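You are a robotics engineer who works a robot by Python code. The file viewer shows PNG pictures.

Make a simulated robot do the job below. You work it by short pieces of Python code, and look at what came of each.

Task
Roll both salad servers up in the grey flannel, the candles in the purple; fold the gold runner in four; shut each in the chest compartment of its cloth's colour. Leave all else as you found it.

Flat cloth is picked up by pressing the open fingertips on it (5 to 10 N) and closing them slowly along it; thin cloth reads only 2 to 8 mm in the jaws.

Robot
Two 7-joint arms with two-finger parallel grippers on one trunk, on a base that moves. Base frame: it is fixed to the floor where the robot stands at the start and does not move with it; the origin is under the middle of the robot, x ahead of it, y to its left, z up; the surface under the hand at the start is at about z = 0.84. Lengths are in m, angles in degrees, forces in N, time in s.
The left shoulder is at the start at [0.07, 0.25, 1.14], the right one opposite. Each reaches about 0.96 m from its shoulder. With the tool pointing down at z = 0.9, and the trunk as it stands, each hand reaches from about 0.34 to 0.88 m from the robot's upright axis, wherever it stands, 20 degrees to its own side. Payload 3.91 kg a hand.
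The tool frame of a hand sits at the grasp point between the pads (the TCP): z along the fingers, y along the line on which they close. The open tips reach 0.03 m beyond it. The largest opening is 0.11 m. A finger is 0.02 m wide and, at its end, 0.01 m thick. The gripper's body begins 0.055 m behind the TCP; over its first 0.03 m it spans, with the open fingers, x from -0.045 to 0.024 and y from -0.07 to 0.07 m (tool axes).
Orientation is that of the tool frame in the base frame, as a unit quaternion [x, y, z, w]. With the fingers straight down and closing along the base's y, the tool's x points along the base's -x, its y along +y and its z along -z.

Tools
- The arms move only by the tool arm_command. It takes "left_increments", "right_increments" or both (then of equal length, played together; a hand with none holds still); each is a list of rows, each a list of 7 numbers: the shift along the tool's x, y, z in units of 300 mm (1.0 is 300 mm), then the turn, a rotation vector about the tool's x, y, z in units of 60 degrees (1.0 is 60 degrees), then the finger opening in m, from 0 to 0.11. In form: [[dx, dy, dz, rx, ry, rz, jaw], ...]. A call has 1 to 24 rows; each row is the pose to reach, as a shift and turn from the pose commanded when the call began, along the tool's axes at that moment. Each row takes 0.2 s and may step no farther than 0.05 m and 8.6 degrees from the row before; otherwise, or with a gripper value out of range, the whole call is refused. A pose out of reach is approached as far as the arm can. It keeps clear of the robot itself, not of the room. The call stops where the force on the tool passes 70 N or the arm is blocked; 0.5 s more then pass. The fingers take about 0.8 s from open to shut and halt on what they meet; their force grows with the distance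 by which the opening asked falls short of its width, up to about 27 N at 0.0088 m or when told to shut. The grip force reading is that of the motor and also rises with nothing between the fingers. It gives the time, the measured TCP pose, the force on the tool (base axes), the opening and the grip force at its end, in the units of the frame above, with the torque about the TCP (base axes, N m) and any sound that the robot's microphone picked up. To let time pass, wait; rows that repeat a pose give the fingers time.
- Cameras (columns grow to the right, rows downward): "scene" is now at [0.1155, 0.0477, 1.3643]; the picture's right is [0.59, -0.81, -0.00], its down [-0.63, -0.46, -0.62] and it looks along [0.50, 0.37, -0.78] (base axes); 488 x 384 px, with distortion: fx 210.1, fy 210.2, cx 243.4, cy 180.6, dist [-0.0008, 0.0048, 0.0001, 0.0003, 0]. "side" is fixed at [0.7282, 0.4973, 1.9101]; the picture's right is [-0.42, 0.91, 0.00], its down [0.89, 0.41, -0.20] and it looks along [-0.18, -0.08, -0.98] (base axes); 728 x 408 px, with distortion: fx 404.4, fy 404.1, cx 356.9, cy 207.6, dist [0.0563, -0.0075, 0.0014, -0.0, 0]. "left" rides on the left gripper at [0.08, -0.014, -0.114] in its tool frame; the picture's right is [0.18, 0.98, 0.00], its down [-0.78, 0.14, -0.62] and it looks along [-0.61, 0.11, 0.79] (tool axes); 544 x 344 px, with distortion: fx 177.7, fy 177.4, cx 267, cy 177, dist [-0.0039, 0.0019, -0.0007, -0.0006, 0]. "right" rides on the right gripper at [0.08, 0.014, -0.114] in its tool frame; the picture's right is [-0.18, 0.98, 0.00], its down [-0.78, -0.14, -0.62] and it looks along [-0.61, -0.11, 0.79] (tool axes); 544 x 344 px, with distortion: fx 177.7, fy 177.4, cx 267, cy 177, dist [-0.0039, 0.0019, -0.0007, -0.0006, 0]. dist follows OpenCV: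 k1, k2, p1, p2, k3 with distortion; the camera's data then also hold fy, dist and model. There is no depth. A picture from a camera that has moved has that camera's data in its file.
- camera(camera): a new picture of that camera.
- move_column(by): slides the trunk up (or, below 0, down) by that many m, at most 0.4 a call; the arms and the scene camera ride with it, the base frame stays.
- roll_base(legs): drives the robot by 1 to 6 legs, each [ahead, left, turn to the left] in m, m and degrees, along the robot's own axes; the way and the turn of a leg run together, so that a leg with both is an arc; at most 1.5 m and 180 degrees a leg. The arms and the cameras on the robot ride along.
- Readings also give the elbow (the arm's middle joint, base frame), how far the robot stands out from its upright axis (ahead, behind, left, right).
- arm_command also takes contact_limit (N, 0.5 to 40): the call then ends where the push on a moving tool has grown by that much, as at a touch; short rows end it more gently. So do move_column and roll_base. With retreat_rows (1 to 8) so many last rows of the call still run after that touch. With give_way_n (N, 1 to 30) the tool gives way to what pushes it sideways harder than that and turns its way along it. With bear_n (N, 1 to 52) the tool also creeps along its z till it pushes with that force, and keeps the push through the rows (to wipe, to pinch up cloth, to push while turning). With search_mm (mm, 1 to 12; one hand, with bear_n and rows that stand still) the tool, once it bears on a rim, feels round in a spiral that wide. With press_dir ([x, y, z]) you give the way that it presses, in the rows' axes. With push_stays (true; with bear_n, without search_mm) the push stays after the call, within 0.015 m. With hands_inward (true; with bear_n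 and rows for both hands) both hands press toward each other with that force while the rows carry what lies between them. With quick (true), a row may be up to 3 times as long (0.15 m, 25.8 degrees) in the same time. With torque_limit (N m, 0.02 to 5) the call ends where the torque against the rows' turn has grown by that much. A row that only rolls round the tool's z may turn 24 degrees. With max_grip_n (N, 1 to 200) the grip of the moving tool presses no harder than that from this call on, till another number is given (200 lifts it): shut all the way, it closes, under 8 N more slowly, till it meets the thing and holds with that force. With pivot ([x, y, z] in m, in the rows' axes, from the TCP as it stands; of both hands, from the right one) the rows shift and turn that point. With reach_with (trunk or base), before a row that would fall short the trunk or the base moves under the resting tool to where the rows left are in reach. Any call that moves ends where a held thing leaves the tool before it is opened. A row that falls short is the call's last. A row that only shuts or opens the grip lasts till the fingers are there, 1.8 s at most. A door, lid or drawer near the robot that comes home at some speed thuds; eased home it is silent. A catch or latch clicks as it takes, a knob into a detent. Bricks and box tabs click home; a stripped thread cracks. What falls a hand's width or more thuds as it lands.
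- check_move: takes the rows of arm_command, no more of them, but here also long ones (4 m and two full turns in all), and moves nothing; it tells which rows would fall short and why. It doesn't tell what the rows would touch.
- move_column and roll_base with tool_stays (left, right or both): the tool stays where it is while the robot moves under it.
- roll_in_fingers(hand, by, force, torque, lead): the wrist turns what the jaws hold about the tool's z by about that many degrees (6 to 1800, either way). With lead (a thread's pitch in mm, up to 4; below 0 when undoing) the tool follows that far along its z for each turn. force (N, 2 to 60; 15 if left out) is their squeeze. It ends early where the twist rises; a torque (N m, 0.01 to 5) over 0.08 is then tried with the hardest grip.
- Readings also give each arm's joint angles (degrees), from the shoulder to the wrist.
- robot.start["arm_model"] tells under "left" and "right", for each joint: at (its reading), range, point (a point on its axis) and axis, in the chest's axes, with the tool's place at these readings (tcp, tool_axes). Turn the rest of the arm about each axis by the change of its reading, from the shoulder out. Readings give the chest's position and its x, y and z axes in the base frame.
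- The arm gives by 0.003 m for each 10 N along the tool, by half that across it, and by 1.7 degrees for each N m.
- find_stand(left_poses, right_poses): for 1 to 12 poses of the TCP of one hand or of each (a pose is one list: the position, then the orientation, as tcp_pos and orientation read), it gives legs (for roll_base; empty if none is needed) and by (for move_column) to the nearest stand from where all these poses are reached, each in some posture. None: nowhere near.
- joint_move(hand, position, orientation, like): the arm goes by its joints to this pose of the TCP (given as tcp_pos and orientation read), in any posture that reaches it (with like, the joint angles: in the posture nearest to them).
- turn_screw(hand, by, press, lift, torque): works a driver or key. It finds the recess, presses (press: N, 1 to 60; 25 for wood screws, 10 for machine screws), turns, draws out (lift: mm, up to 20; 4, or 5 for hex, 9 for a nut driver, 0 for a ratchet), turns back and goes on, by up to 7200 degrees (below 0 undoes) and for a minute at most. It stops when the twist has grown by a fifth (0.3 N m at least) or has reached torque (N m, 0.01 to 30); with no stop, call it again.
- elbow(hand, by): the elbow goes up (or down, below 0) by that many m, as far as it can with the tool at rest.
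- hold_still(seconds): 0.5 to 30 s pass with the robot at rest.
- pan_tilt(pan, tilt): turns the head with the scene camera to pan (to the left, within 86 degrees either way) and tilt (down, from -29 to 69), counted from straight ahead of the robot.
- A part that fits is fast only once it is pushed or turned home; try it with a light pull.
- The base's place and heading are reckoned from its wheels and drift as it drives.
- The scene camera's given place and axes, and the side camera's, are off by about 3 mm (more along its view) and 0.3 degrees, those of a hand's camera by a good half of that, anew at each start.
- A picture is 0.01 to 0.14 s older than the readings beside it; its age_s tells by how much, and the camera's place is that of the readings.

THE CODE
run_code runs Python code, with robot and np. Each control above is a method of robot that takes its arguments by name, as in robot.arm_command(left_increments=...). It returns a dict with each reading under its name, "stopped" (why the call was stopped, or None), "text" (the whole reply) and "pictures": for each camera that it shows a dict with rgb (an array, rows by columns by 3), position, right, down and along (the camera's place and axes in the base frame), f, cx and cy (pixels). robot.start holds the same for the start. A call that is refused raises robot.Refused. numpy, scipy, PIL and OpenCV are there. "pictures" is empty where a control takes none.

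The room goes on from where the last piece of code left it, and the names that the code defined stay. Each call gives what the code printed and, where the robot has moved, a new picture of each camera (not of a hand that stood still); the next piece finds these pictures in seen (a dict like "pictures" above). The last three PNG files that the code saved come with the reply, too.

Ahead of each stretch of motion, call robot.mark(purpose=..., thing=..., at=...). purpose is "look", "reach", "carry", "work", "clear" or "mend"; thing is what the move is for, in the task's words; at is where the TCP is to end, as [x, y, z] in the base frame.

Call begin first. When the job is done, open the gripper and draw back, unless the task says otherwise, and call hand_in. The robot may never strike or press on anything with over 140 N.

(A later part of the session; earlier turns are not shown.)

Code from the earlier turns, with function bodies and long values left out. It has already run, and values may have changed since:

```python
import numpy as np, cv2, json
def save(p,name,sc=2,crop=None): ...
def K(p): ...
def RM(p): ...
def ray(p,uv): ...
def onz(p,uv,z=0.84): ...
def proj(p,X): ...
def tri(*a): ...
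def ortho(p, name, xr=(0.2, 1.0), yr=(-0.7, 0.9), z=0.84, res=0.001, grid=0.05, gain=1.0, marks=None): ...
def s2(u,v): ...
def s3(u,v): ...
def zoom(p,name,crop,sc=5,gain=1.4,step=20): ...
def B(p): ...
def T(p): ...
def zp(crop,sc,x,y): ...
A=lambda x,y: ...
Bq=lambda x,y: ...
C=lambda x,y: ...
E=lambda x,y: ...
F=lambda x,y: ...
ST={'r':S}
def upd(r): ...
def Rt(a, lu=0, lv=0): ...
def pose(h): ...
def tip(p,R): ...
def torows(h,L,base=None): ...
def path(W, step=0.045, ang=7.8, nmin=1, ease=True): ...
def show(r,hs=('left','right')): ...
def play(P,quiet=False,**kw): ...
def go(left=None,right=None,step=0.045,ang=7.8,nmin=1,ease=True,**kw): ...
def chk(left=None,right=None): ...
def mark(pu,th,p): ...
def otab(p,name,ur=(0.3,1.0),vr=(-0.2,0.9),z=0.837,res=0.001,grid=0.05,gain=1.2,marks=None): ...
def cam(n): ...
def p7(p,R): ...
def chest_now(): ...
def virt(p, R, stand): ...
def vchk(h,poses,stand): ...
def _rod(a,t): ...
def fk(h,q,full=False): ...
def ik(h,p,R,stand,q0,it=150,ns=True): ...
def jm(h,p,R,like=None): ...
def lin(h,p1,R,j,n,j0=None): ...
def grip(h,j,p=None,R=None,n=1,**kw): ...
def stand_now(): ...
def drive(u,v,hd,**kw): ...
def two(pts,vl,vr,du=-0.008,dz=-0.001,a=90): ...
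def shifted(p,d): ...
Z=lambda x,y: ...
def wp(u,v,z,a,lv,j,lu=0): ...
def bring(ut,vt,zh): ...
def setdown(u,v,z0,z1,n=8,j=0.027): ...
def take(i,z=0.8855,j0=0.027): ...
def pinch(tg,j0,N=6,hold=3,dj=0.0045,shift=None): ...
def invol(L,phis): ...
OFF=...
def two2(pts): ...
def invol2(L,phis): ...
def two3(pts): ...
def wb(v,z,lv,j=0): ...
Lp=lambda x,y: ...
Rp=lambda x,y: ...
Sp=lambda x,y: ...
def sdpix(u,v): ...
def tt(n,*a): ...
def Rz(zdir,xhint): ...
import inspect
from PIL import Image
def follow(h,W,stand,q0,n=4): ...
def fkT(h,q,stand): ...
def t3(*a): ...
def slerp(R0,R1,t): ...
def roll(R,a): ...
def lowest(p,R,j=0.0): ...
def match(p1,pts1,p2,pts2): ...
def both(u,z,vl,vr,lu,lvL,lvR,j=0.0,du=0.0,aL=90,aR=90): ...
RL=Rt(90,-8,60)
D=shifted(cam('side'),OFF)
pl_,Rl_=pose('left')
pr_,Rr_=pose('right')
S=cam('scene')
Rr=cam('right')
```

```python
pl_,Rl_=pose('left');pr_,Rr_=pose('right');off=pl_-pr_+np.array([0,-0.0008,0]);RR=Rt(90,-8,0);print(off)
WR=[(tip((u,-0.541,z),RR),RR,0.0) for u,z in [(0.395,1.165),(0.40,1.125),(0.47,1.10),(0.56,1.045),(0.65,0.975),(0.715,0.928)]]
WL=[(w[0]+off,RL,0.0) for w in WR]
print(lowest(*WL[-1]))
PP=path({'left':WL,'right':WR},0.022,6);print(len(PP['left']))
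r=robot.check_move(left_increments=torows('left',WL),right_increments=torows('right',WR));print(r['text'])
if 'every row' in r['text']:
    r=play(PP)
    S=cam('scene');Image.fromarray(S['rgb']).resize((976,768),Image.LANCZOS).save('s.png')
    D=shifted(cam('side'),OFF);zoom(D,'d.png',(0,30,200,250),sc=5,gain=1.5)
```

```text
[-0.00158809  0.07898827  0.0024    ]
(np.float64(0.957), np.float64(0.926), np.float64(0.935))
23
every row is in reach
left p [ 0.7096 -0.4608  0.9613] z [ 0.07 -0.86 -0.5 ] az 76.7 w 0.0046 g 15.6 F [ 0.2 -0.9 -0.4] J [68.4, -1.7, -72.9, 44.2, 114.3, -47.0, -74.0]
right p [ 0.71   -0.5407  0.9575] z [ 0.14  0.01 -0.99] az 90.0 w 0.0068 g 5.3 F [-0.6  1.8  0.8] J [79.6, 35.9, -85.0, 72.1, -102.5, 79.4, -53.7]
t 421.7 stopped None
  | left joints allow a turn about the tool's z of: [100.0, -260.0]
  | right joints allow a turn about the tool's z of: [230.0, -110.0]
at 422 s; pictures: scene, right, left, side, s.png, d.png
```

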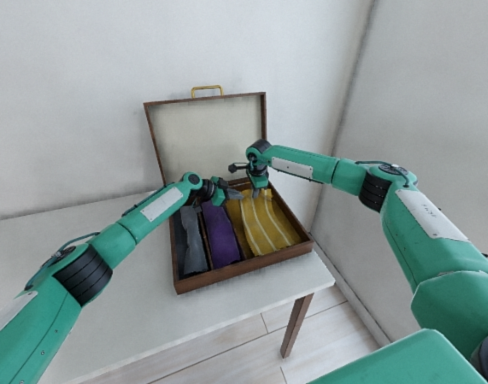

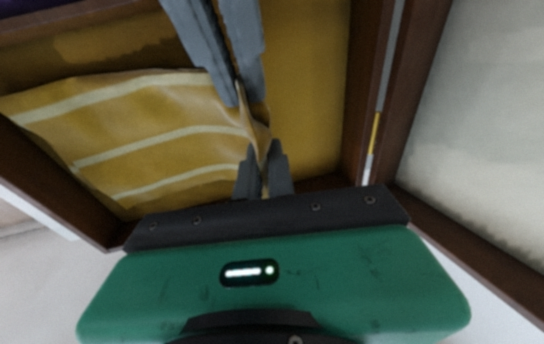

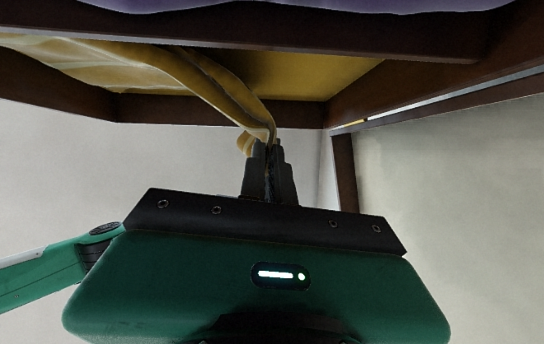

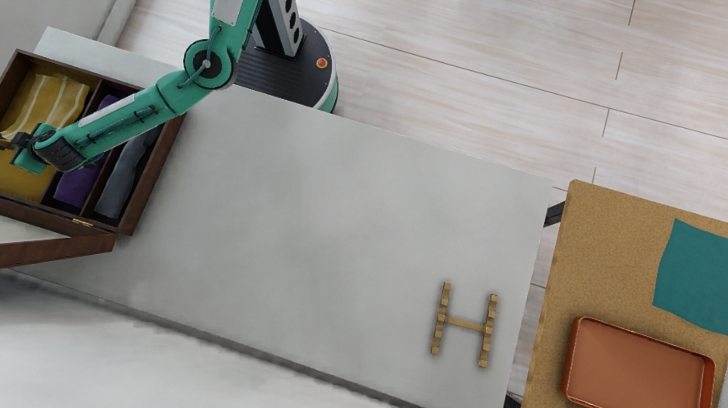

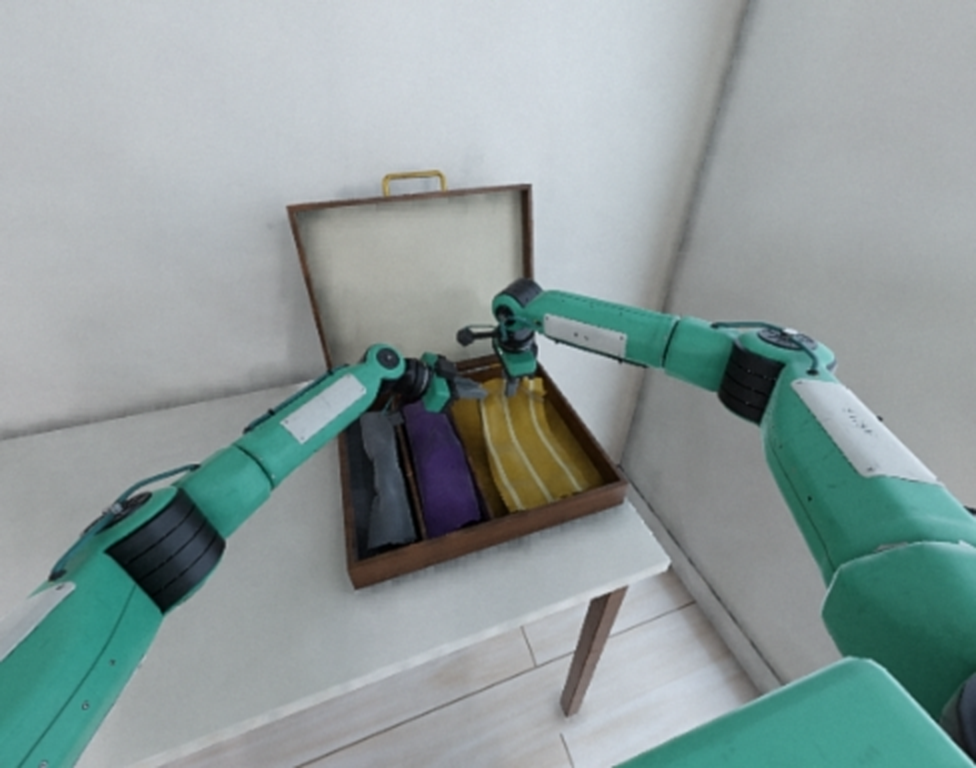

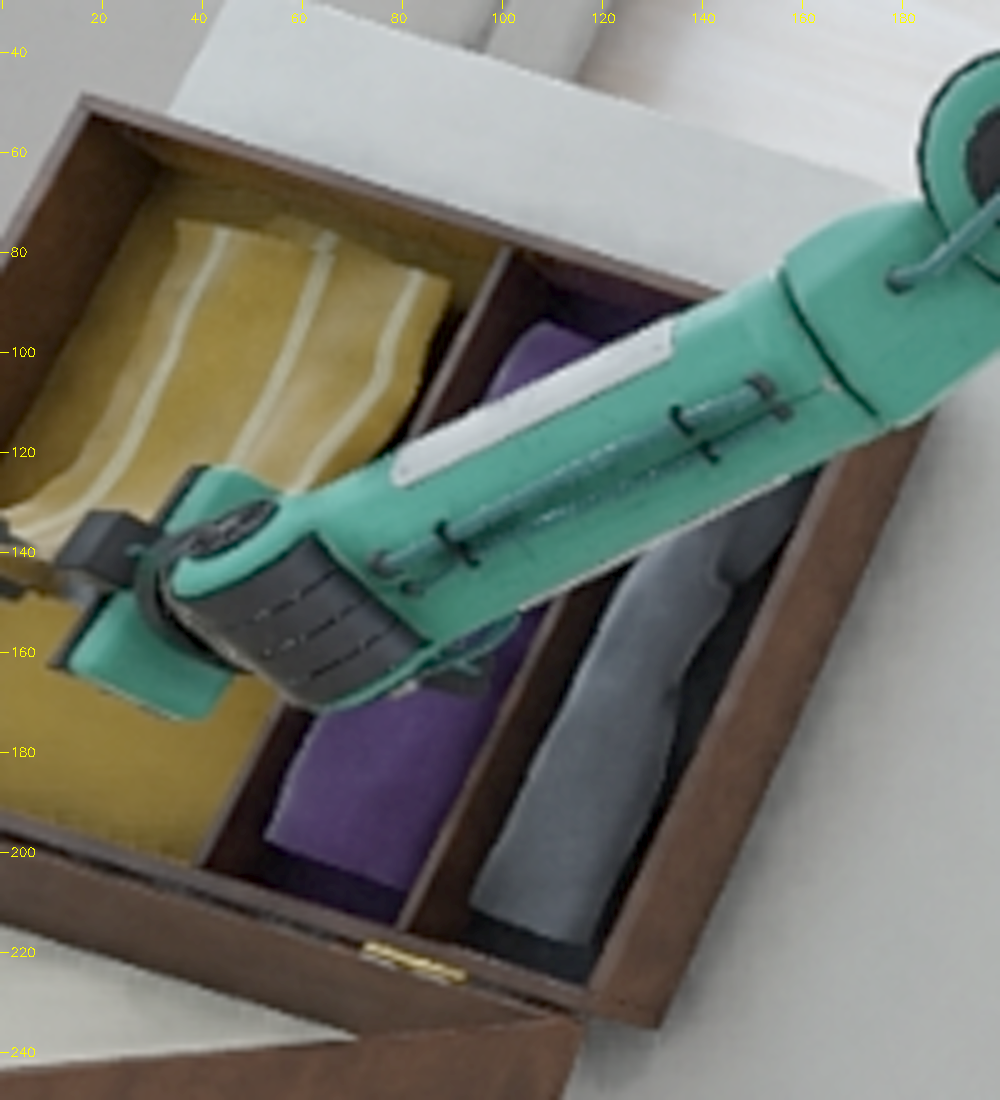

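```python
Rr=cam('right');otab(Rr,'r0.png',(0.44,0.85),(-0.68,-0.40),z=0.858,res=0.0005,grid=0.02,gain=1.5)
pl_,Rl_=pose('left');pr_,Rr_=pose('right')
mark('carry','gold runner: lay the fold down in its compartment',(0.752,-0.541,0.899))
play({'left':[(pl_,RL,0.025),(pl_,RL,0.04)]},quiet=True,max_grip_n=200)
RR2=Rt(90,3,0)
WL=[(pl_-0.04*RL[:,2]+[0,0,0.005],RL,0.04),((0.65,-0.33,1.05),Rt(90,-15,48),0.04),((0.55,-0.15,1.10),Rt(90,-25,30),0.03)]
WR=[(pr_,RR,0.0),(tip((0.738,-0.541,0.895),Rt(90,-3,0)),Rt(90,-3,0),0.0),(tip((0.752,-0.541,0.869),RR2),RR2,0.0)]
r=robot.check_move(left_increments=torows('left',WL),right_increments=torows('right',WR));print(r['text'])
if 'every row' in r['text']:
    r=go(left=WL,right=WR,step=0.035)
    Rr=cam('right');otab(Rr,'r.png',(0.44,0.85),(-0.68,-0.40),z=0.858,res=0.0005,grid=0.02,gain=1.5)
    D=shifted(cam('side'),OFF);zoom(D,'d.png',(0,30,200,250),sc=5,gain=1.5)
```

```text
every row is in reach
left p [ 0.5502 -0.1498  1.0993] z [ 0.36 -0.5  -0.79] az 76.4 w 0.0296 g 0.1 F [ 0.3 -0.1  0.7] J [93.6, 50.9, -91.9, 117.1, 82.5, -52.4, -26.8]
right p [ 0.7536 -0.5409  0.9   ] z [-0.05 -0.01 -1.  ] az 90.2 w 0.0068 g 5.4 F [-0.1  0.4  0.2] J [77.3, 20.7, -85.6, 40.8, -97.2, 83.8, -70.4]
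t 426.6 stopped None
  | left joints allow a turn about the tool's z of: [140.0, -200.0]
  | right joints allow a turn about the tool's z of: [240.0, -100.0]
at 427 s; pictures: scene, right, left, side, r0.png, r.png, d.png
```

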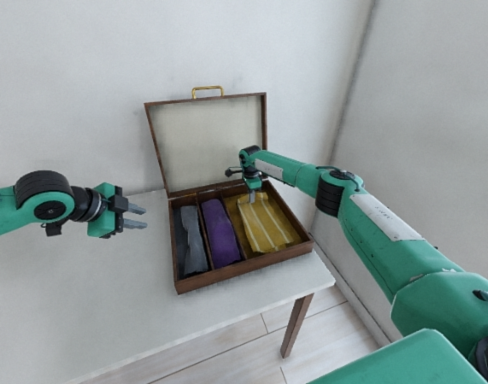

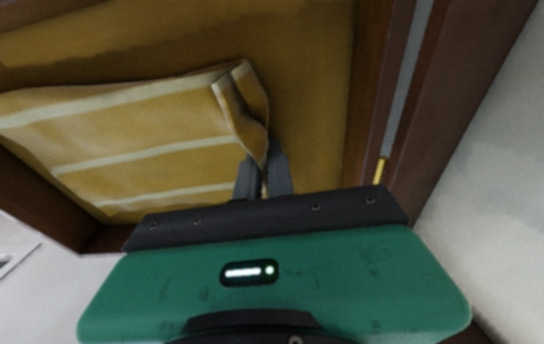

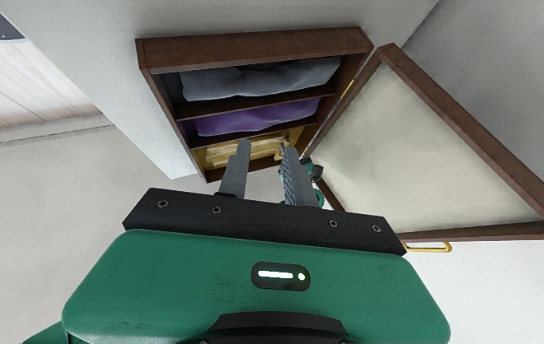

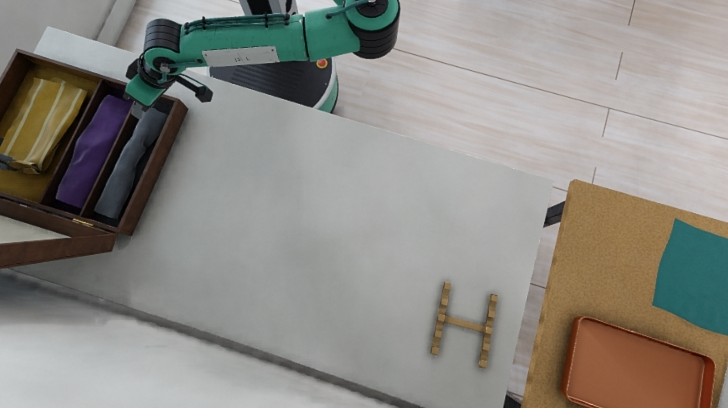

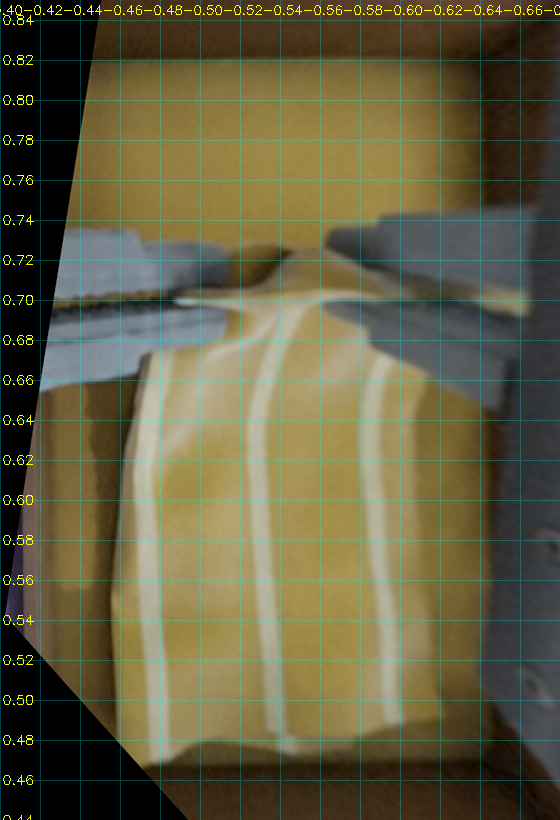

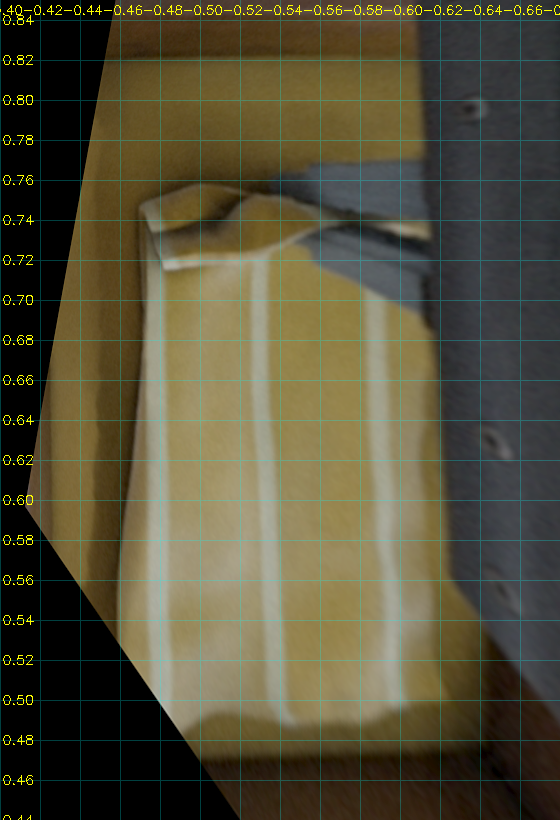

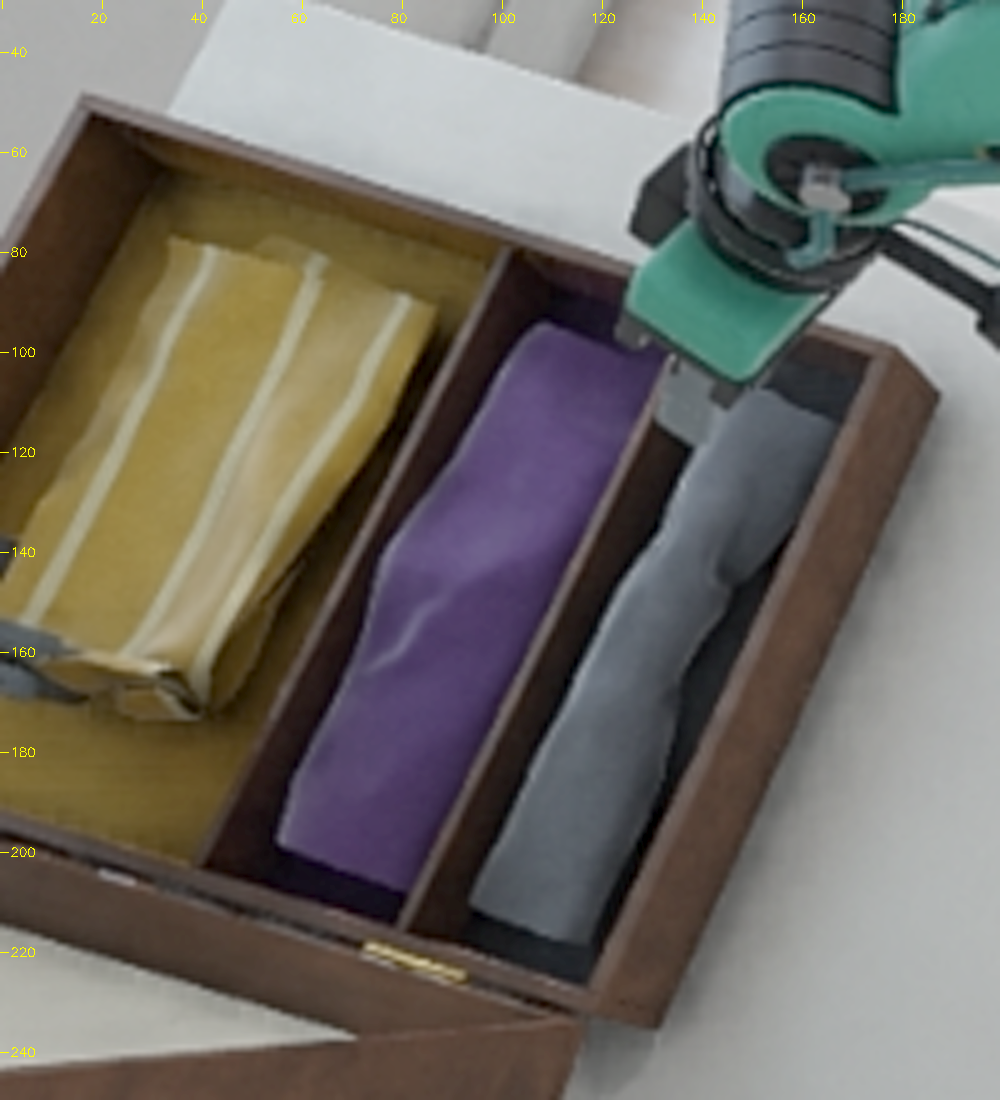

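```python
RR3=Rt(90,0,0)
def fing(un,uf,z,v=-0.541): return (np.array([(un+uf)/2,v,z+0.03]),RR3,uf-un)
W=[fing(0.750,0.780,0.869),fing(0.750,0.802,0.870),fing(0.753,0.803,0.870)]
r=robot.check_move(right_increments=torows('right',W));print(r['text'])
if 'every row' in r['text']:
    mark('clear','gold runner: let go and smooth the fold',(0.785,-0.541,0.91))
    r=go(right=W,nmin=5,ease=False)
    Rr=cam('right');otab(Rr,'r.png',(0.44,0.85),(-0.68,-0.40),z=0.858,res=0.0005,grid=0.02,gain=1.5)
    zoom(Rr,'r2.png',(170,30,380,210),sc=5,gain=1.8,step=20)
    D=shifted(cam('side'),OFF);zoom(D,'d.png',(0,100,100,220),sc=8,gain=1.5)
```

```text
every row is in reach
right p [ 0.7786 -0.5405  0.8991] z [-0.    0.01 -1.  ] az 89.8 w 0.0509 g 0.1 F [-0.4  0.3  0. ] J [77.6, 16.9, -84.9, 32.3, -97.2, 80.5, -74.7]
t 431.9 stopped None
  | right joints allow a turn about the tool's z of: [250.0, -90.0]
at 432 s; pictures: scene, right, side, r.png, r2.png, d.png
```

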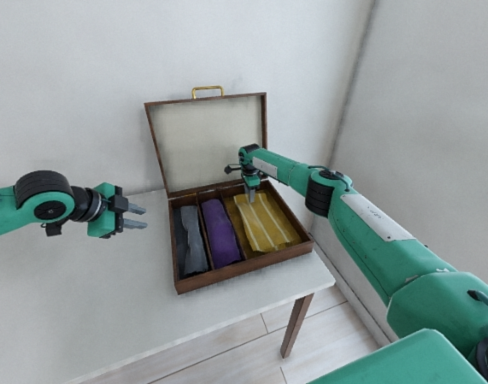

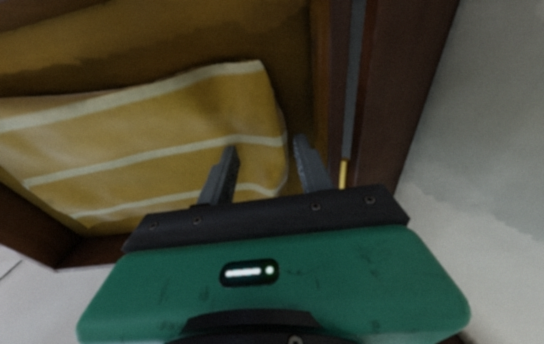

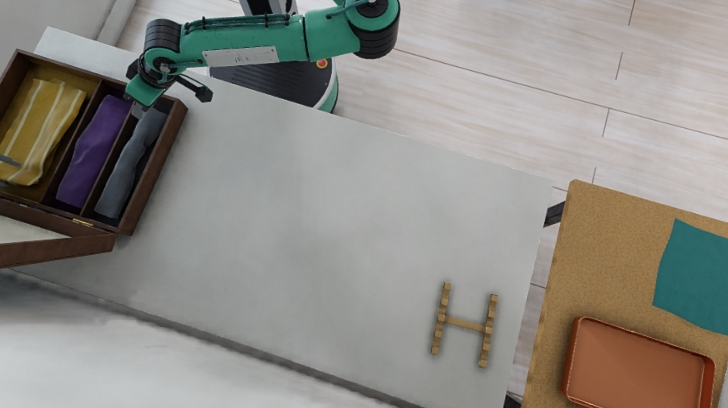

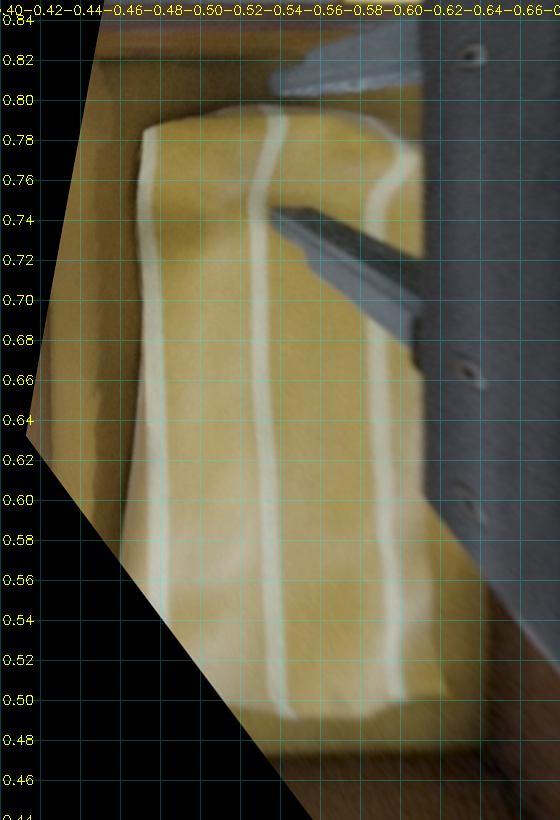

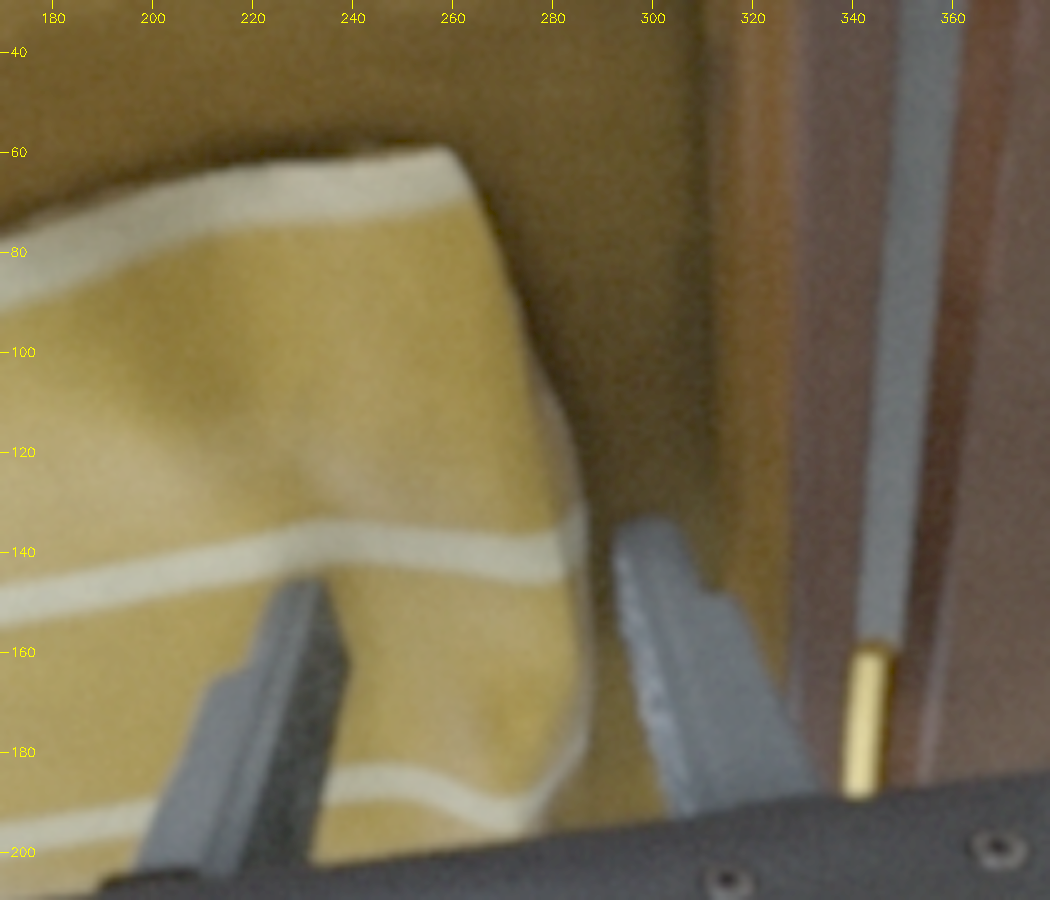

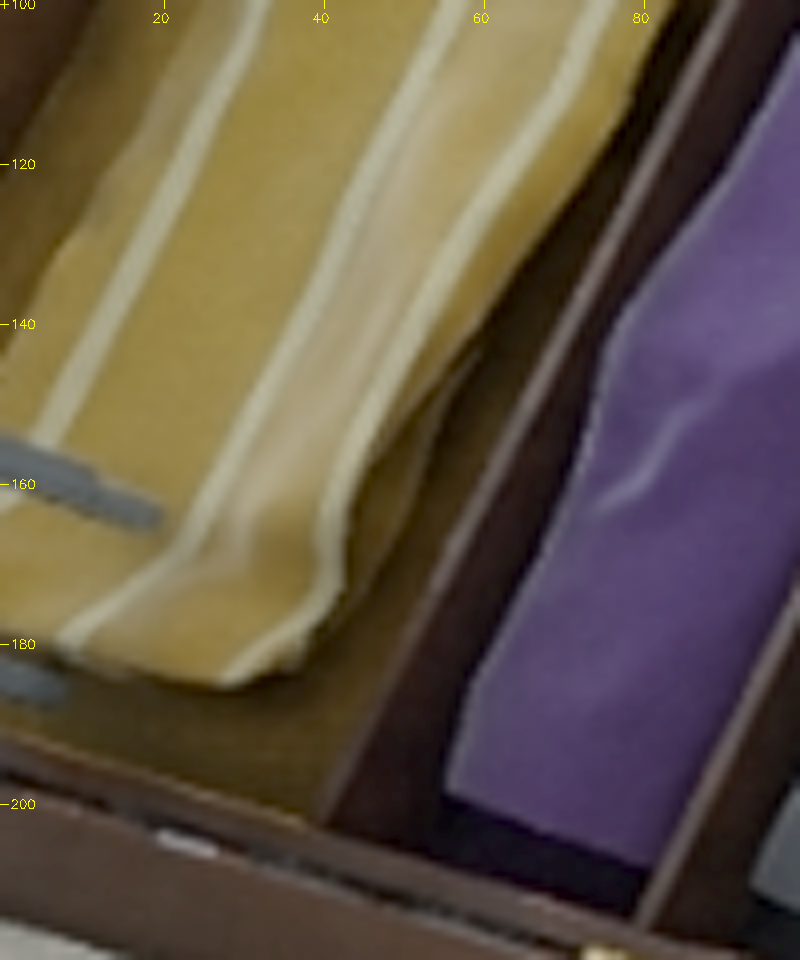

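```python
S=cam('scene');Lc=cam('left');D=shifted(cam('side'),OFF)
zoom(S,'s.png',(135,75,280,115),sc=9,gain=1.3,step=10)
zoom(Lc,'l.png',(380,215,544,270),sc=8,gain=1.3,step=10)
zoom(Lc,'l2.png',(280,15,420,175),sc=6,gain=1.6,step=10)
```

```text
at 432 s; pictures: s.png, l.png, l2.png
```

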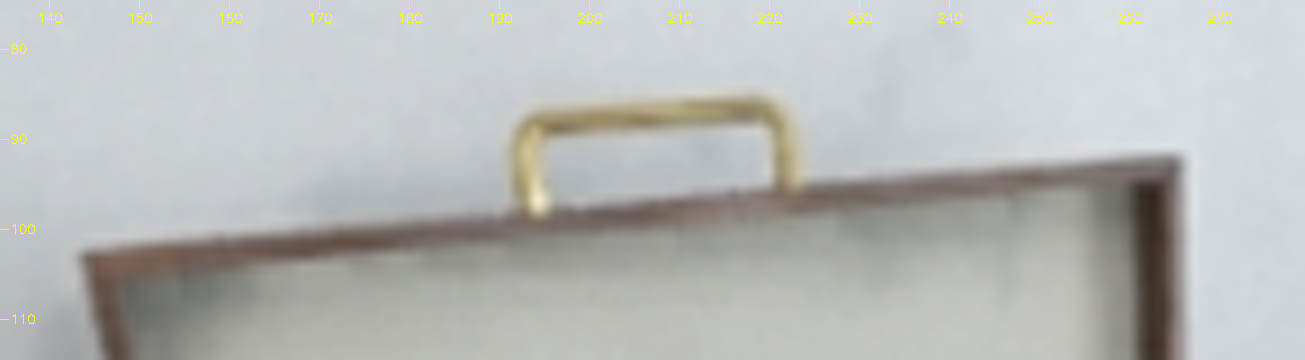

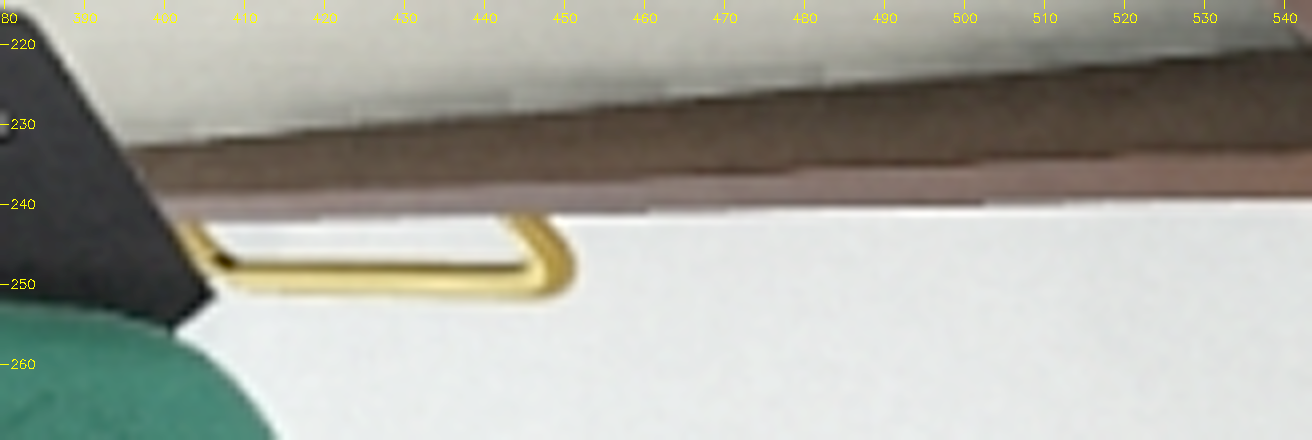

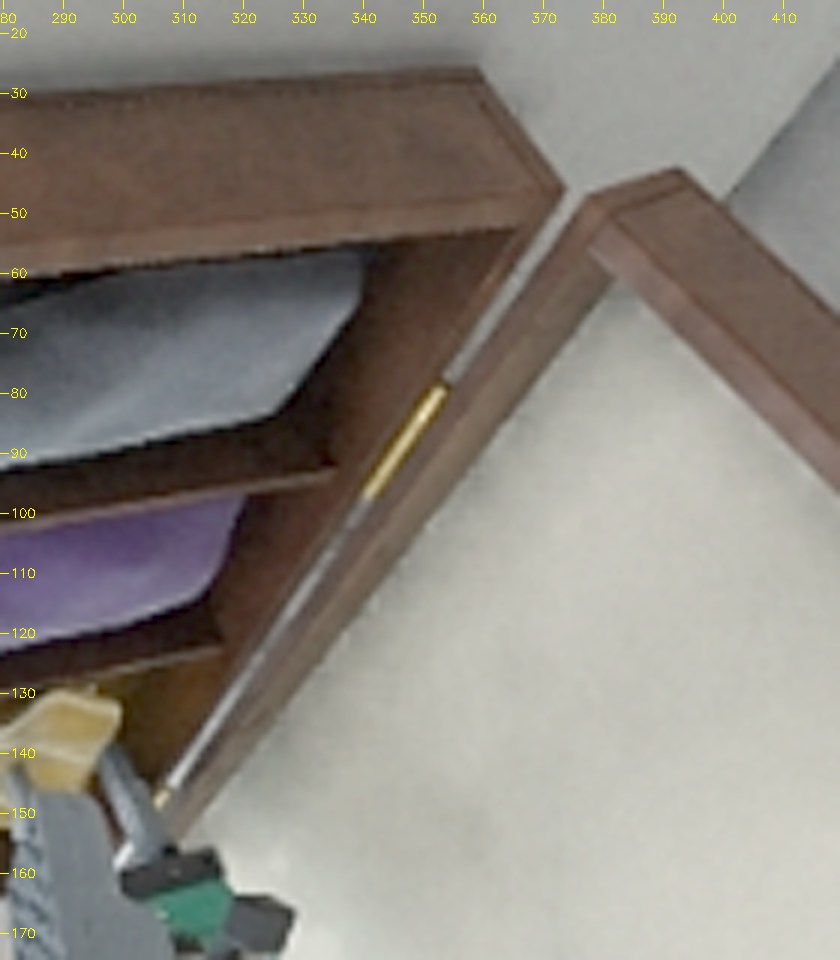

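```python
zoom(S,'s.png',(155,170,275,210),sc=10,gain=1.7,step=10)
print('bar left',t3((S,(193.5,88.5)),(Lc,(448.5,249))))
print('bar right',t3((S,(220.5,86.5)),(Lc,(407,249))))
# points on known v planes
def onv(p,uv,v):
    a=T(onz(p,uv,1.0));b=T(onz(p,uv,0.5));o=T(np.array(p['position']));d=(b-o)/np.linalg.norm(b-o)
    return o+d*((v-o[1])/d[1])
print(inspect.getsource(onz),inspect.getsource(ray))
Rr=cam('right');zoom(Rr,'r.png',(300,100,420,210),sc=8,gain=1.8,step=10)
```

```text
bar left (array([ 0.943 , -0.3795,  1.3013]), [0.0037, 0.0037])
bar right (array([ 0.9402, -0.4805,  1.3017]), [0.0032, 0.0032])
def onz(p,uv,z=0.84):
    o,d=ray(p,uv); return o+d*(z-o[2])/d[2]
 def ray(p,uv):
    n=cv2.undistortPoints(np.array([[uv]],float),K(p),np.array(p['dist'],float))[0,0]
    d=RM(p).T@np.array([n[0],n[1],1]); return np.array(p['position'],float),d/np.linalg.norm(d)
at 432 s; pictures: s.png, r.png
```

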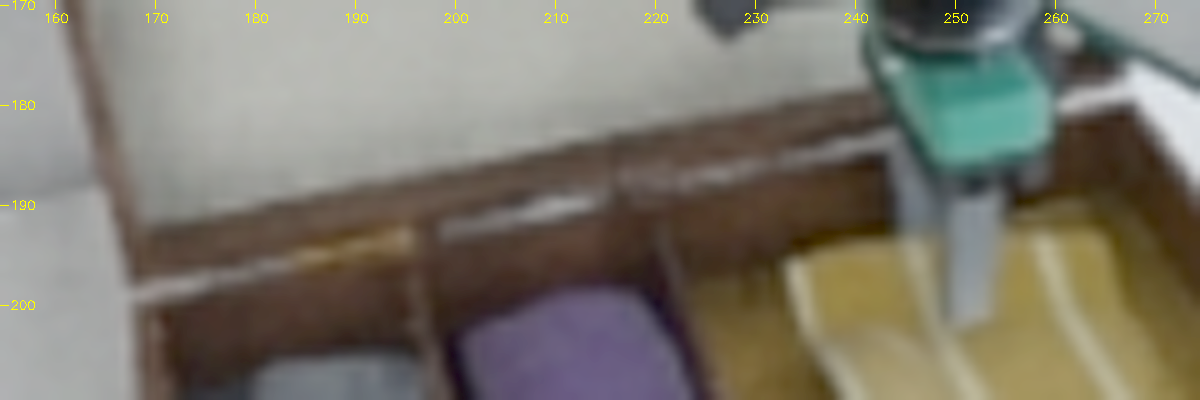

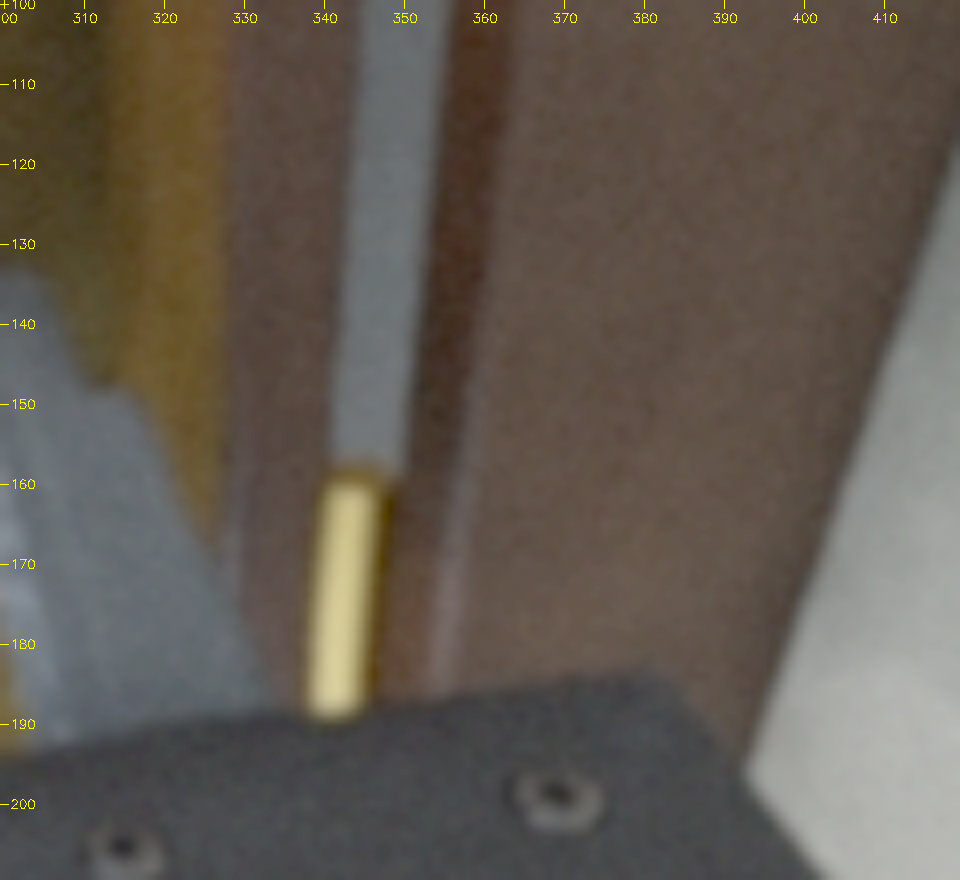

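```python
print('hinge L a',t3((S,(183.5,195.5)),(Lc,(353,78.5))),'b',t3((S,(195.5,193)),(Lc,(340.5,97.5))))
print('hinge R a',t3((Rr,(344.5,158)),(Lc,(307.5,146))))
for z in (0.898,0.902,0.906): print(z,T(onz(Rr,(344.5,158),z)).round(4),T(onz(Rr,(350.5,100),z)).round(4))
print('lid corners',onv(S,(143.5,102.5),-0.207),onv(S,(265.7,92),-0.655))
print('rim/lid hinge-side left',onv(Lc,(373.5,46),-0.207),onv(Lc,(378.5,46.5),-0.207),onv(Lc,(393,42.5),-0.207))
st=stand_now();qR=ST['r']['right_joint angles'];print(st,qR)
H=np.array([0.832,0.902]);bar=np.array([0.9415,1.3015]);vb=-0.43
rad=np.linalg.norm(bar-H);ang0=np.degrees(np.arctan2(bar[1]-H[1],-(bar[0]-H[0])));print(rad,ang0)
def lidpose(ang,beta,phi,depth=0.013,H=H,rad=rad,vb=vb):
    a=np.radians(ang);p=np.array([H[0]-rad*np.cos(a),vb,H[1]+rad*np.sin(a)]);R=Rt(90,-beta,-phi)
    return tip(p+depth*R[:,2],R),R
for dz in (0.096,0.2):
  for phi in (0,25):
    for b1 in (40,50):
        print('dz',dz,'phi',phi,'b1',b1)
        W=[lidpose(a,b,phi) for a,b in [(ang0,68),(80,58),(55,52),(30,(b1+52)/2),(3,b1)]]
        follow('right',[(pose('right')[0]+[0,0,0.1],pose('right')[1])]+W,(st[0],st[1],st[2],dz),qR,n=3)
```

```text
hinge L a (array([ 0.839 , -0.2709,  0.901 ]), [0.0011, 0.0011]) b (array([ 0.8377, -0.3217,  0.903 ]), [0.0014, 0.0014])
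hinge R a (array([ 0.8322, -0.5329,  0.9109]), [0.0001, 0.0001])
0.898 [ 0.8372 -0.5417  0.898 ] [ 0.8375 -0.4996  0.898 ]
0.902 [ 0.8357 -0.5389  0.902 ] [ 0.836  -0.4983  0.902 ]
0.906 [ 0.8342 -0.5361  0.906 ] [ 0.8344 -0.497   0.906 ]
lid corners [ 0.90018439 -0.207       1.27551641] [ 0.90781038 -0.655       1.27393191]
rim/lid hinge-side left [ 0.84268111 -0.207       0.89622119] [ 0.85305909 -0.207       0.89862987] [ 0.89453044 -0.207       0.89126044]
(np.float64(-0.0306), np.float64(-0.2707), -0.40000000000000036, 0.09640000000000004) [77.6, 16.9, -84.9, 32.3, -97.2, 80.5, -74.7]
0.414234836777401 105.32790601877737
dz 0.096 phi 0 b1 40
   [ 0.93 -0.43  1.31] [ 104.   12.  -99.   41. -120.   40.  -43.] 0.0 35 [ 0.42 -0.59  1.33]
   [ 0.75 -0.43  1.32] [ 114.   31.  -98.   87. -120.   64.  -26.] 0.0 44 [ 0.36 -0.72  1.37]
   [ 0.58 -0.43  1.25] [ 115.   42.  -98.  118. -120.   77.  -10.] 0.0 26 [ 0.31 -0.78  1.36]
   [ 0.46 -0.43  1.12] [ 107.   45. -104.  139. -130.   84.    9.] 0.0 5 [ 0.32 -0.79  1.32]
   [ 0.41 -0.43  0.94] [  81.   43. -114.  139. -157.   86.   17.] 0.0 5 [ 0.33 -0.78  1.18]
dz 0.096 phi 0 b1 50
   [ 0.93 -0.43  1.31] [ 104.   12.  -99.   41. -120.   40.  -43.] 0.0 35 [ 0.42 -0.59  1.33]
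   [ 0.75 -0.43  1.32] [ 114.   31.  -98.   87. -120.   64.  -26.] 0.0 44 [ 0.36 -0.72  1.37]
   [ 0.58 -0.43  1.25] [ 115.   42.  -98.  118. -120.   77.  -10.] 0.0 26 [ 0.31 -0.78  1.36]
   [ 0.46 -0.43  1.12] [ 106.   45. -106.  141. -137.   86.   12.] 0.0 3 [ 0.32 -0.79  1.31]
   [ 0.41 -0.43  0.93] [  95.   31. -137.  140. -164.   88.   39.] 0.01 0 [ 0.38 -0.72  1.25]
dz 0.096 phi 25 b1 40
   [ 0.93 -0.44  1.31] [ 95.  15. -72.  35. -90.  36. -94.] 0.0 33 [ 0.42 -0.61  1.28]
   [ 0.75 -0.44  1.32] [ 102.   40.  -82.   85. -104.   48.  -51.] 0.0 59 [ 0.35 -0.77  1.31]
   [ 0.58 -0.44  1.25] [  99.   54.  -82.  118. -112.   56.  -29.] 0.0 26 [ 0.28 -0.84  1.28]
   [ 0.46 -0.44  1.12] [  81.   63.  -80.  140. -129.   59.  -15.] 0.0 4 [ 0.23 -0.87  1.21]
   [ 0.41 -0.44  0.94] [  27.   58.  -56.  138. -153.   58.  -25.] 0.0 6 [ 0.14 -0.85  1.04]
dz 0.096 phi 25 b1 50
   [ 0.93 -0.44  1.31] [ 95.  15. -72.  35. -90.  36. -94.] 0.0 33 [ 0.42 -0.61  1.28]
   [ 0.75 -0.44  1.32] [ 102.   40.  -82.   85. -104.   48.  -51.] 0.0 59 [ 0.35 -0.77  1.31]
   [ 0.58 -0.44  1.25] [  99.   54.  -82.  118. -112.   56.  -29.] 0.0 26 [ 0.28 -0.84  1.28]
   [ 0.46 -0.44  1.12] [  76.   63.  -77.  141. -137.   59.  -14.] 0.0 3 [ 0.23 -0.87  1.19]
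   [ 0.41 -0.44  0.93] [  -6.   35.  -21.  139. -158.   62.  -58.] 0.0 5 [ 0.02 -0.74  0.9 ]
dz 0.2 phi 0 b1 40
   [ 0.93 -0.43  1.31] [  98.   14. -104.   47. -131.   36.  -28.] 0.0 33 [ 0.42 -0.6   1.39]
   [ 0.75 -0.43  1.32] [ 106.   33. -102.   92. -131.   61.  -16.] 0.0 33 [ 0.37 -0.73  1.43]
   [ 0.58 -0.43  1.25] [ 104.   43. -102.  122. -135.   76.   -2.] 0.0 22 [ 0.33 -0.78  1.41]
   [ 0.46 -0.43  1.12] [  91.   44. -109.  138. -149.   84.   12.] 0.0 6 [ 0.33 -0.79  1.34]
   [ 0.41 -0.43  0.94] [  80.   34. -131.  129. -164.   79.   31.] 0.013 0 [ 0.36 -0.74  1.27]
dz 0.2 phi 0 b1 50
   [ 0.93 -0.43  1.31] [  98.   14. -104.   47. -131.   36.  -28.] 0.0 33 [ 0.42 -0.6   1.39]
   [ 0.75 -0.43  1.32] [ 106.   33. -102.   92. -131.   61.  -16.] 0.0 33 [ 0.37 -0.73  1.43]
   [ 0.58 -0.43  1.25] [ 104.   43. -102.  122. -135.   76.   -2.] 0.0 22 [ 0.33 -0.78  1.41]
   [ 0.46 -0.43  1.12] [  92.   43. -113.  139. -156.   86.   16.] 0.0 5 [ 0.34 -0.79  1.34]
   [ 0.41 -0.43  0.93] [  90.   17. -147.  128. -164.   85.   57.] 0.008 0 [ 0.42 -0.63  1.32]
dz 0.2 phi 25 b1 40
   [ 0.93 -0.44  1.31] [ 87.  18. -74.  42. -93.  28. -91.] 0.0 40 [ 0.42 -0.63  1.33]
   [ 0.75 -0.44  1.32] [  93.   42.  -84.   90. -114.   41.  -45.] 0.0 50 [ 0.34 -0.78  1.36]
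   [ 0.58 -0.44  1.25] [  84.   55.  -80.  121. -127.   52.  -26.] 0.0 23 [ 0.27 -0.84  1.32]
   [ 0.46 -0.44  1.12] [  50.   60.  -65.  137. -146.   58.  -21.] 0.0 7 [ 0.2  -0.86  1.21]
   [ 0.41 -0.44  0.94] [  -9.   32.  -23.  127. -155.   58.  -63.] 0.0 9 [ 0.   -0.73  1.  ]
dz 0.2 phi 25 b1 50
   [ 0.93 -0.44  1.31] [ 87.  18. -74.  42. -93.  28. -91.] 0.0 40 [ 0.42 -0.63  1.33]
   [ 0.75 -0.44  1.32] [  93.   42.  -84.   90. -114.   41.  -45.] 0.0 50 [ 0.34 -0.78  1.36]
   [ 0.58 -0.44  1.25] [  84.   55.  -80.  121. -127.   52.  -26.] 0.0 23 [ 0.27 -0.84  1.32]
   [ 0.46 -0.44  1.12] [  38.   57.  -55.  138. -152.   58.  -26.] 0.0 6 [ 0.18 -0.85  1.16]
   [ 0.41 -0.44  0.93] [ -20.    7.   -6.  127. -153.   56.  -97.] 0.0 11 [-0.08 -0.57  0.96]
at 432 s; pictures: none, as the robot has not moved
```

```python
H=np.array([0.836,0.902]);rad=np.linalg.norm(bar-H);ang0=np.degrees(np.arctan2(bar[1]-H[1],-(bar[0]-H[0])));print(rad,ang0)
PH=20
def LP(ang,beta,j,depth=0.014,dr=0.0):
    p,R=lidpose(ang,beta,PH,depth,H,rad+dr,vb);return (p,R,j)
p0,R0=pose('right')
APP=[(p0+[-0.004,0,0.045],R0,0.05),((0.735,-0.53,1.08),Rt(90,-22,-8),0.04),((0.78,-0.49,1.28),Rt(90,-52,-17),0.03),LP(ang0,63,0.028,depth=-0.045,dr=0.004)]
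for b1 in (32,38):
    ARC=[LP(ang0,63,0.028)]+[LP(a,b,0.0) for a,b in [(95,54),(85,47),(70,43),(55,41),(40,40),(25,(40+b1)/2),(12,b1),(4,b1)]]
    pe,Re,_=ARC[-1]
    OUT=[(pe-0.04*Re[:,2],Re,0.028),(pe-0.04*Re[:,2]+[0.0,-0.02,0.08],Rt(90,-20,-15),0.03)]
    r=robot.check_move(right_increments=torows('right',APP+ARC+OUT));print(b1,r['text'])
```

```text
0.41319547432177917 104.79296790633882
32 every row is in reach
38 right hand would fall short: row 14, 15 (row 14: joint 4 at its end (1 is at the shoulder); short by 0.009 m and 0.0 degrees; another posture of the arm reaches the last pose; with reach_with the robot looks for a place from which the rows are in reach)
at 432 s; pictures: scene, side
```

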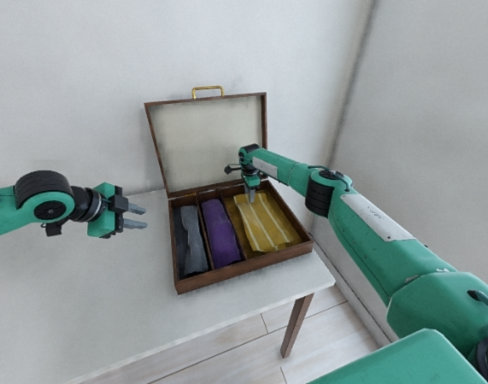

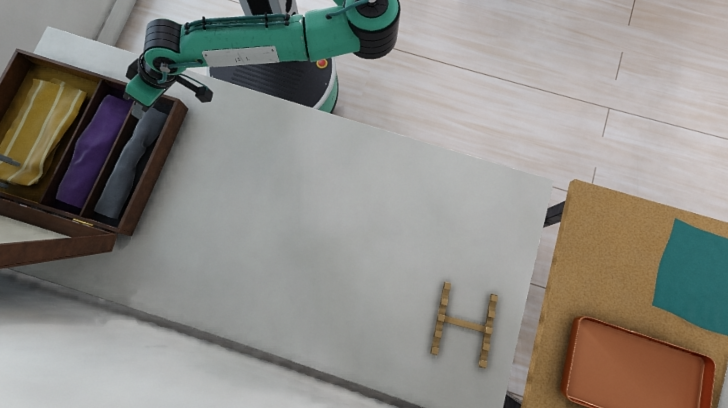

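```python
pl_,Rl_=pose('left')
mark('reach','chest lid handle',LP(ang0,63,0.028)[0])
WL=[(pl_+np.array([-0.04,0.13,0.0])*t,slerp(Rl_,Rt(90,-25,15),t),0.03) for t in (0.15,0.5,0.85,1)]
r=go(left=WL,right=APP,step=0.04)
Rr=cam('right');S=cam('scene');D=shifted(cam('side'),OFF)
Image.fromarray(Rr['rgb']).resize((1088,688),Image.LANCZOS).save('r.png')
zoom(S,'s.png',(160,170,320,300),sc=7,gain=1.6,step=20)
zoom(D,'d.png',(0,40,200,240),sc=5,gain=1.6)
```

```text
left p [ 0.5097 -0.0195  1.0988] z [ 0.42 -0.26 -0.87] az 83.6 w 0.0296 g 0.2 F [ 0.3 -0.1  0.6] J [98.1, 66.3, -94.0, 125.5, 79.9, -65.1, -30.6]
right p [ 0.879  -0.4552  1.3367] z [ 0.84  0.34 -0.43] az 107.8 w 0.0285 g 0.0 F [-0.5  1.7 -1.1] J [96.5, 24.6, -69.6, 55.0, -107.8, 48.0, -71.2]
t 436.0 stopped None
  | left joints allow a turn about the tool's z of: [140.0, -200.0]
  | right joints allow a turn about the tool's z of: [270.0, -100.0]
at 436 s; pictures: scene, right, left, side, r.png, s.png, d.png
```

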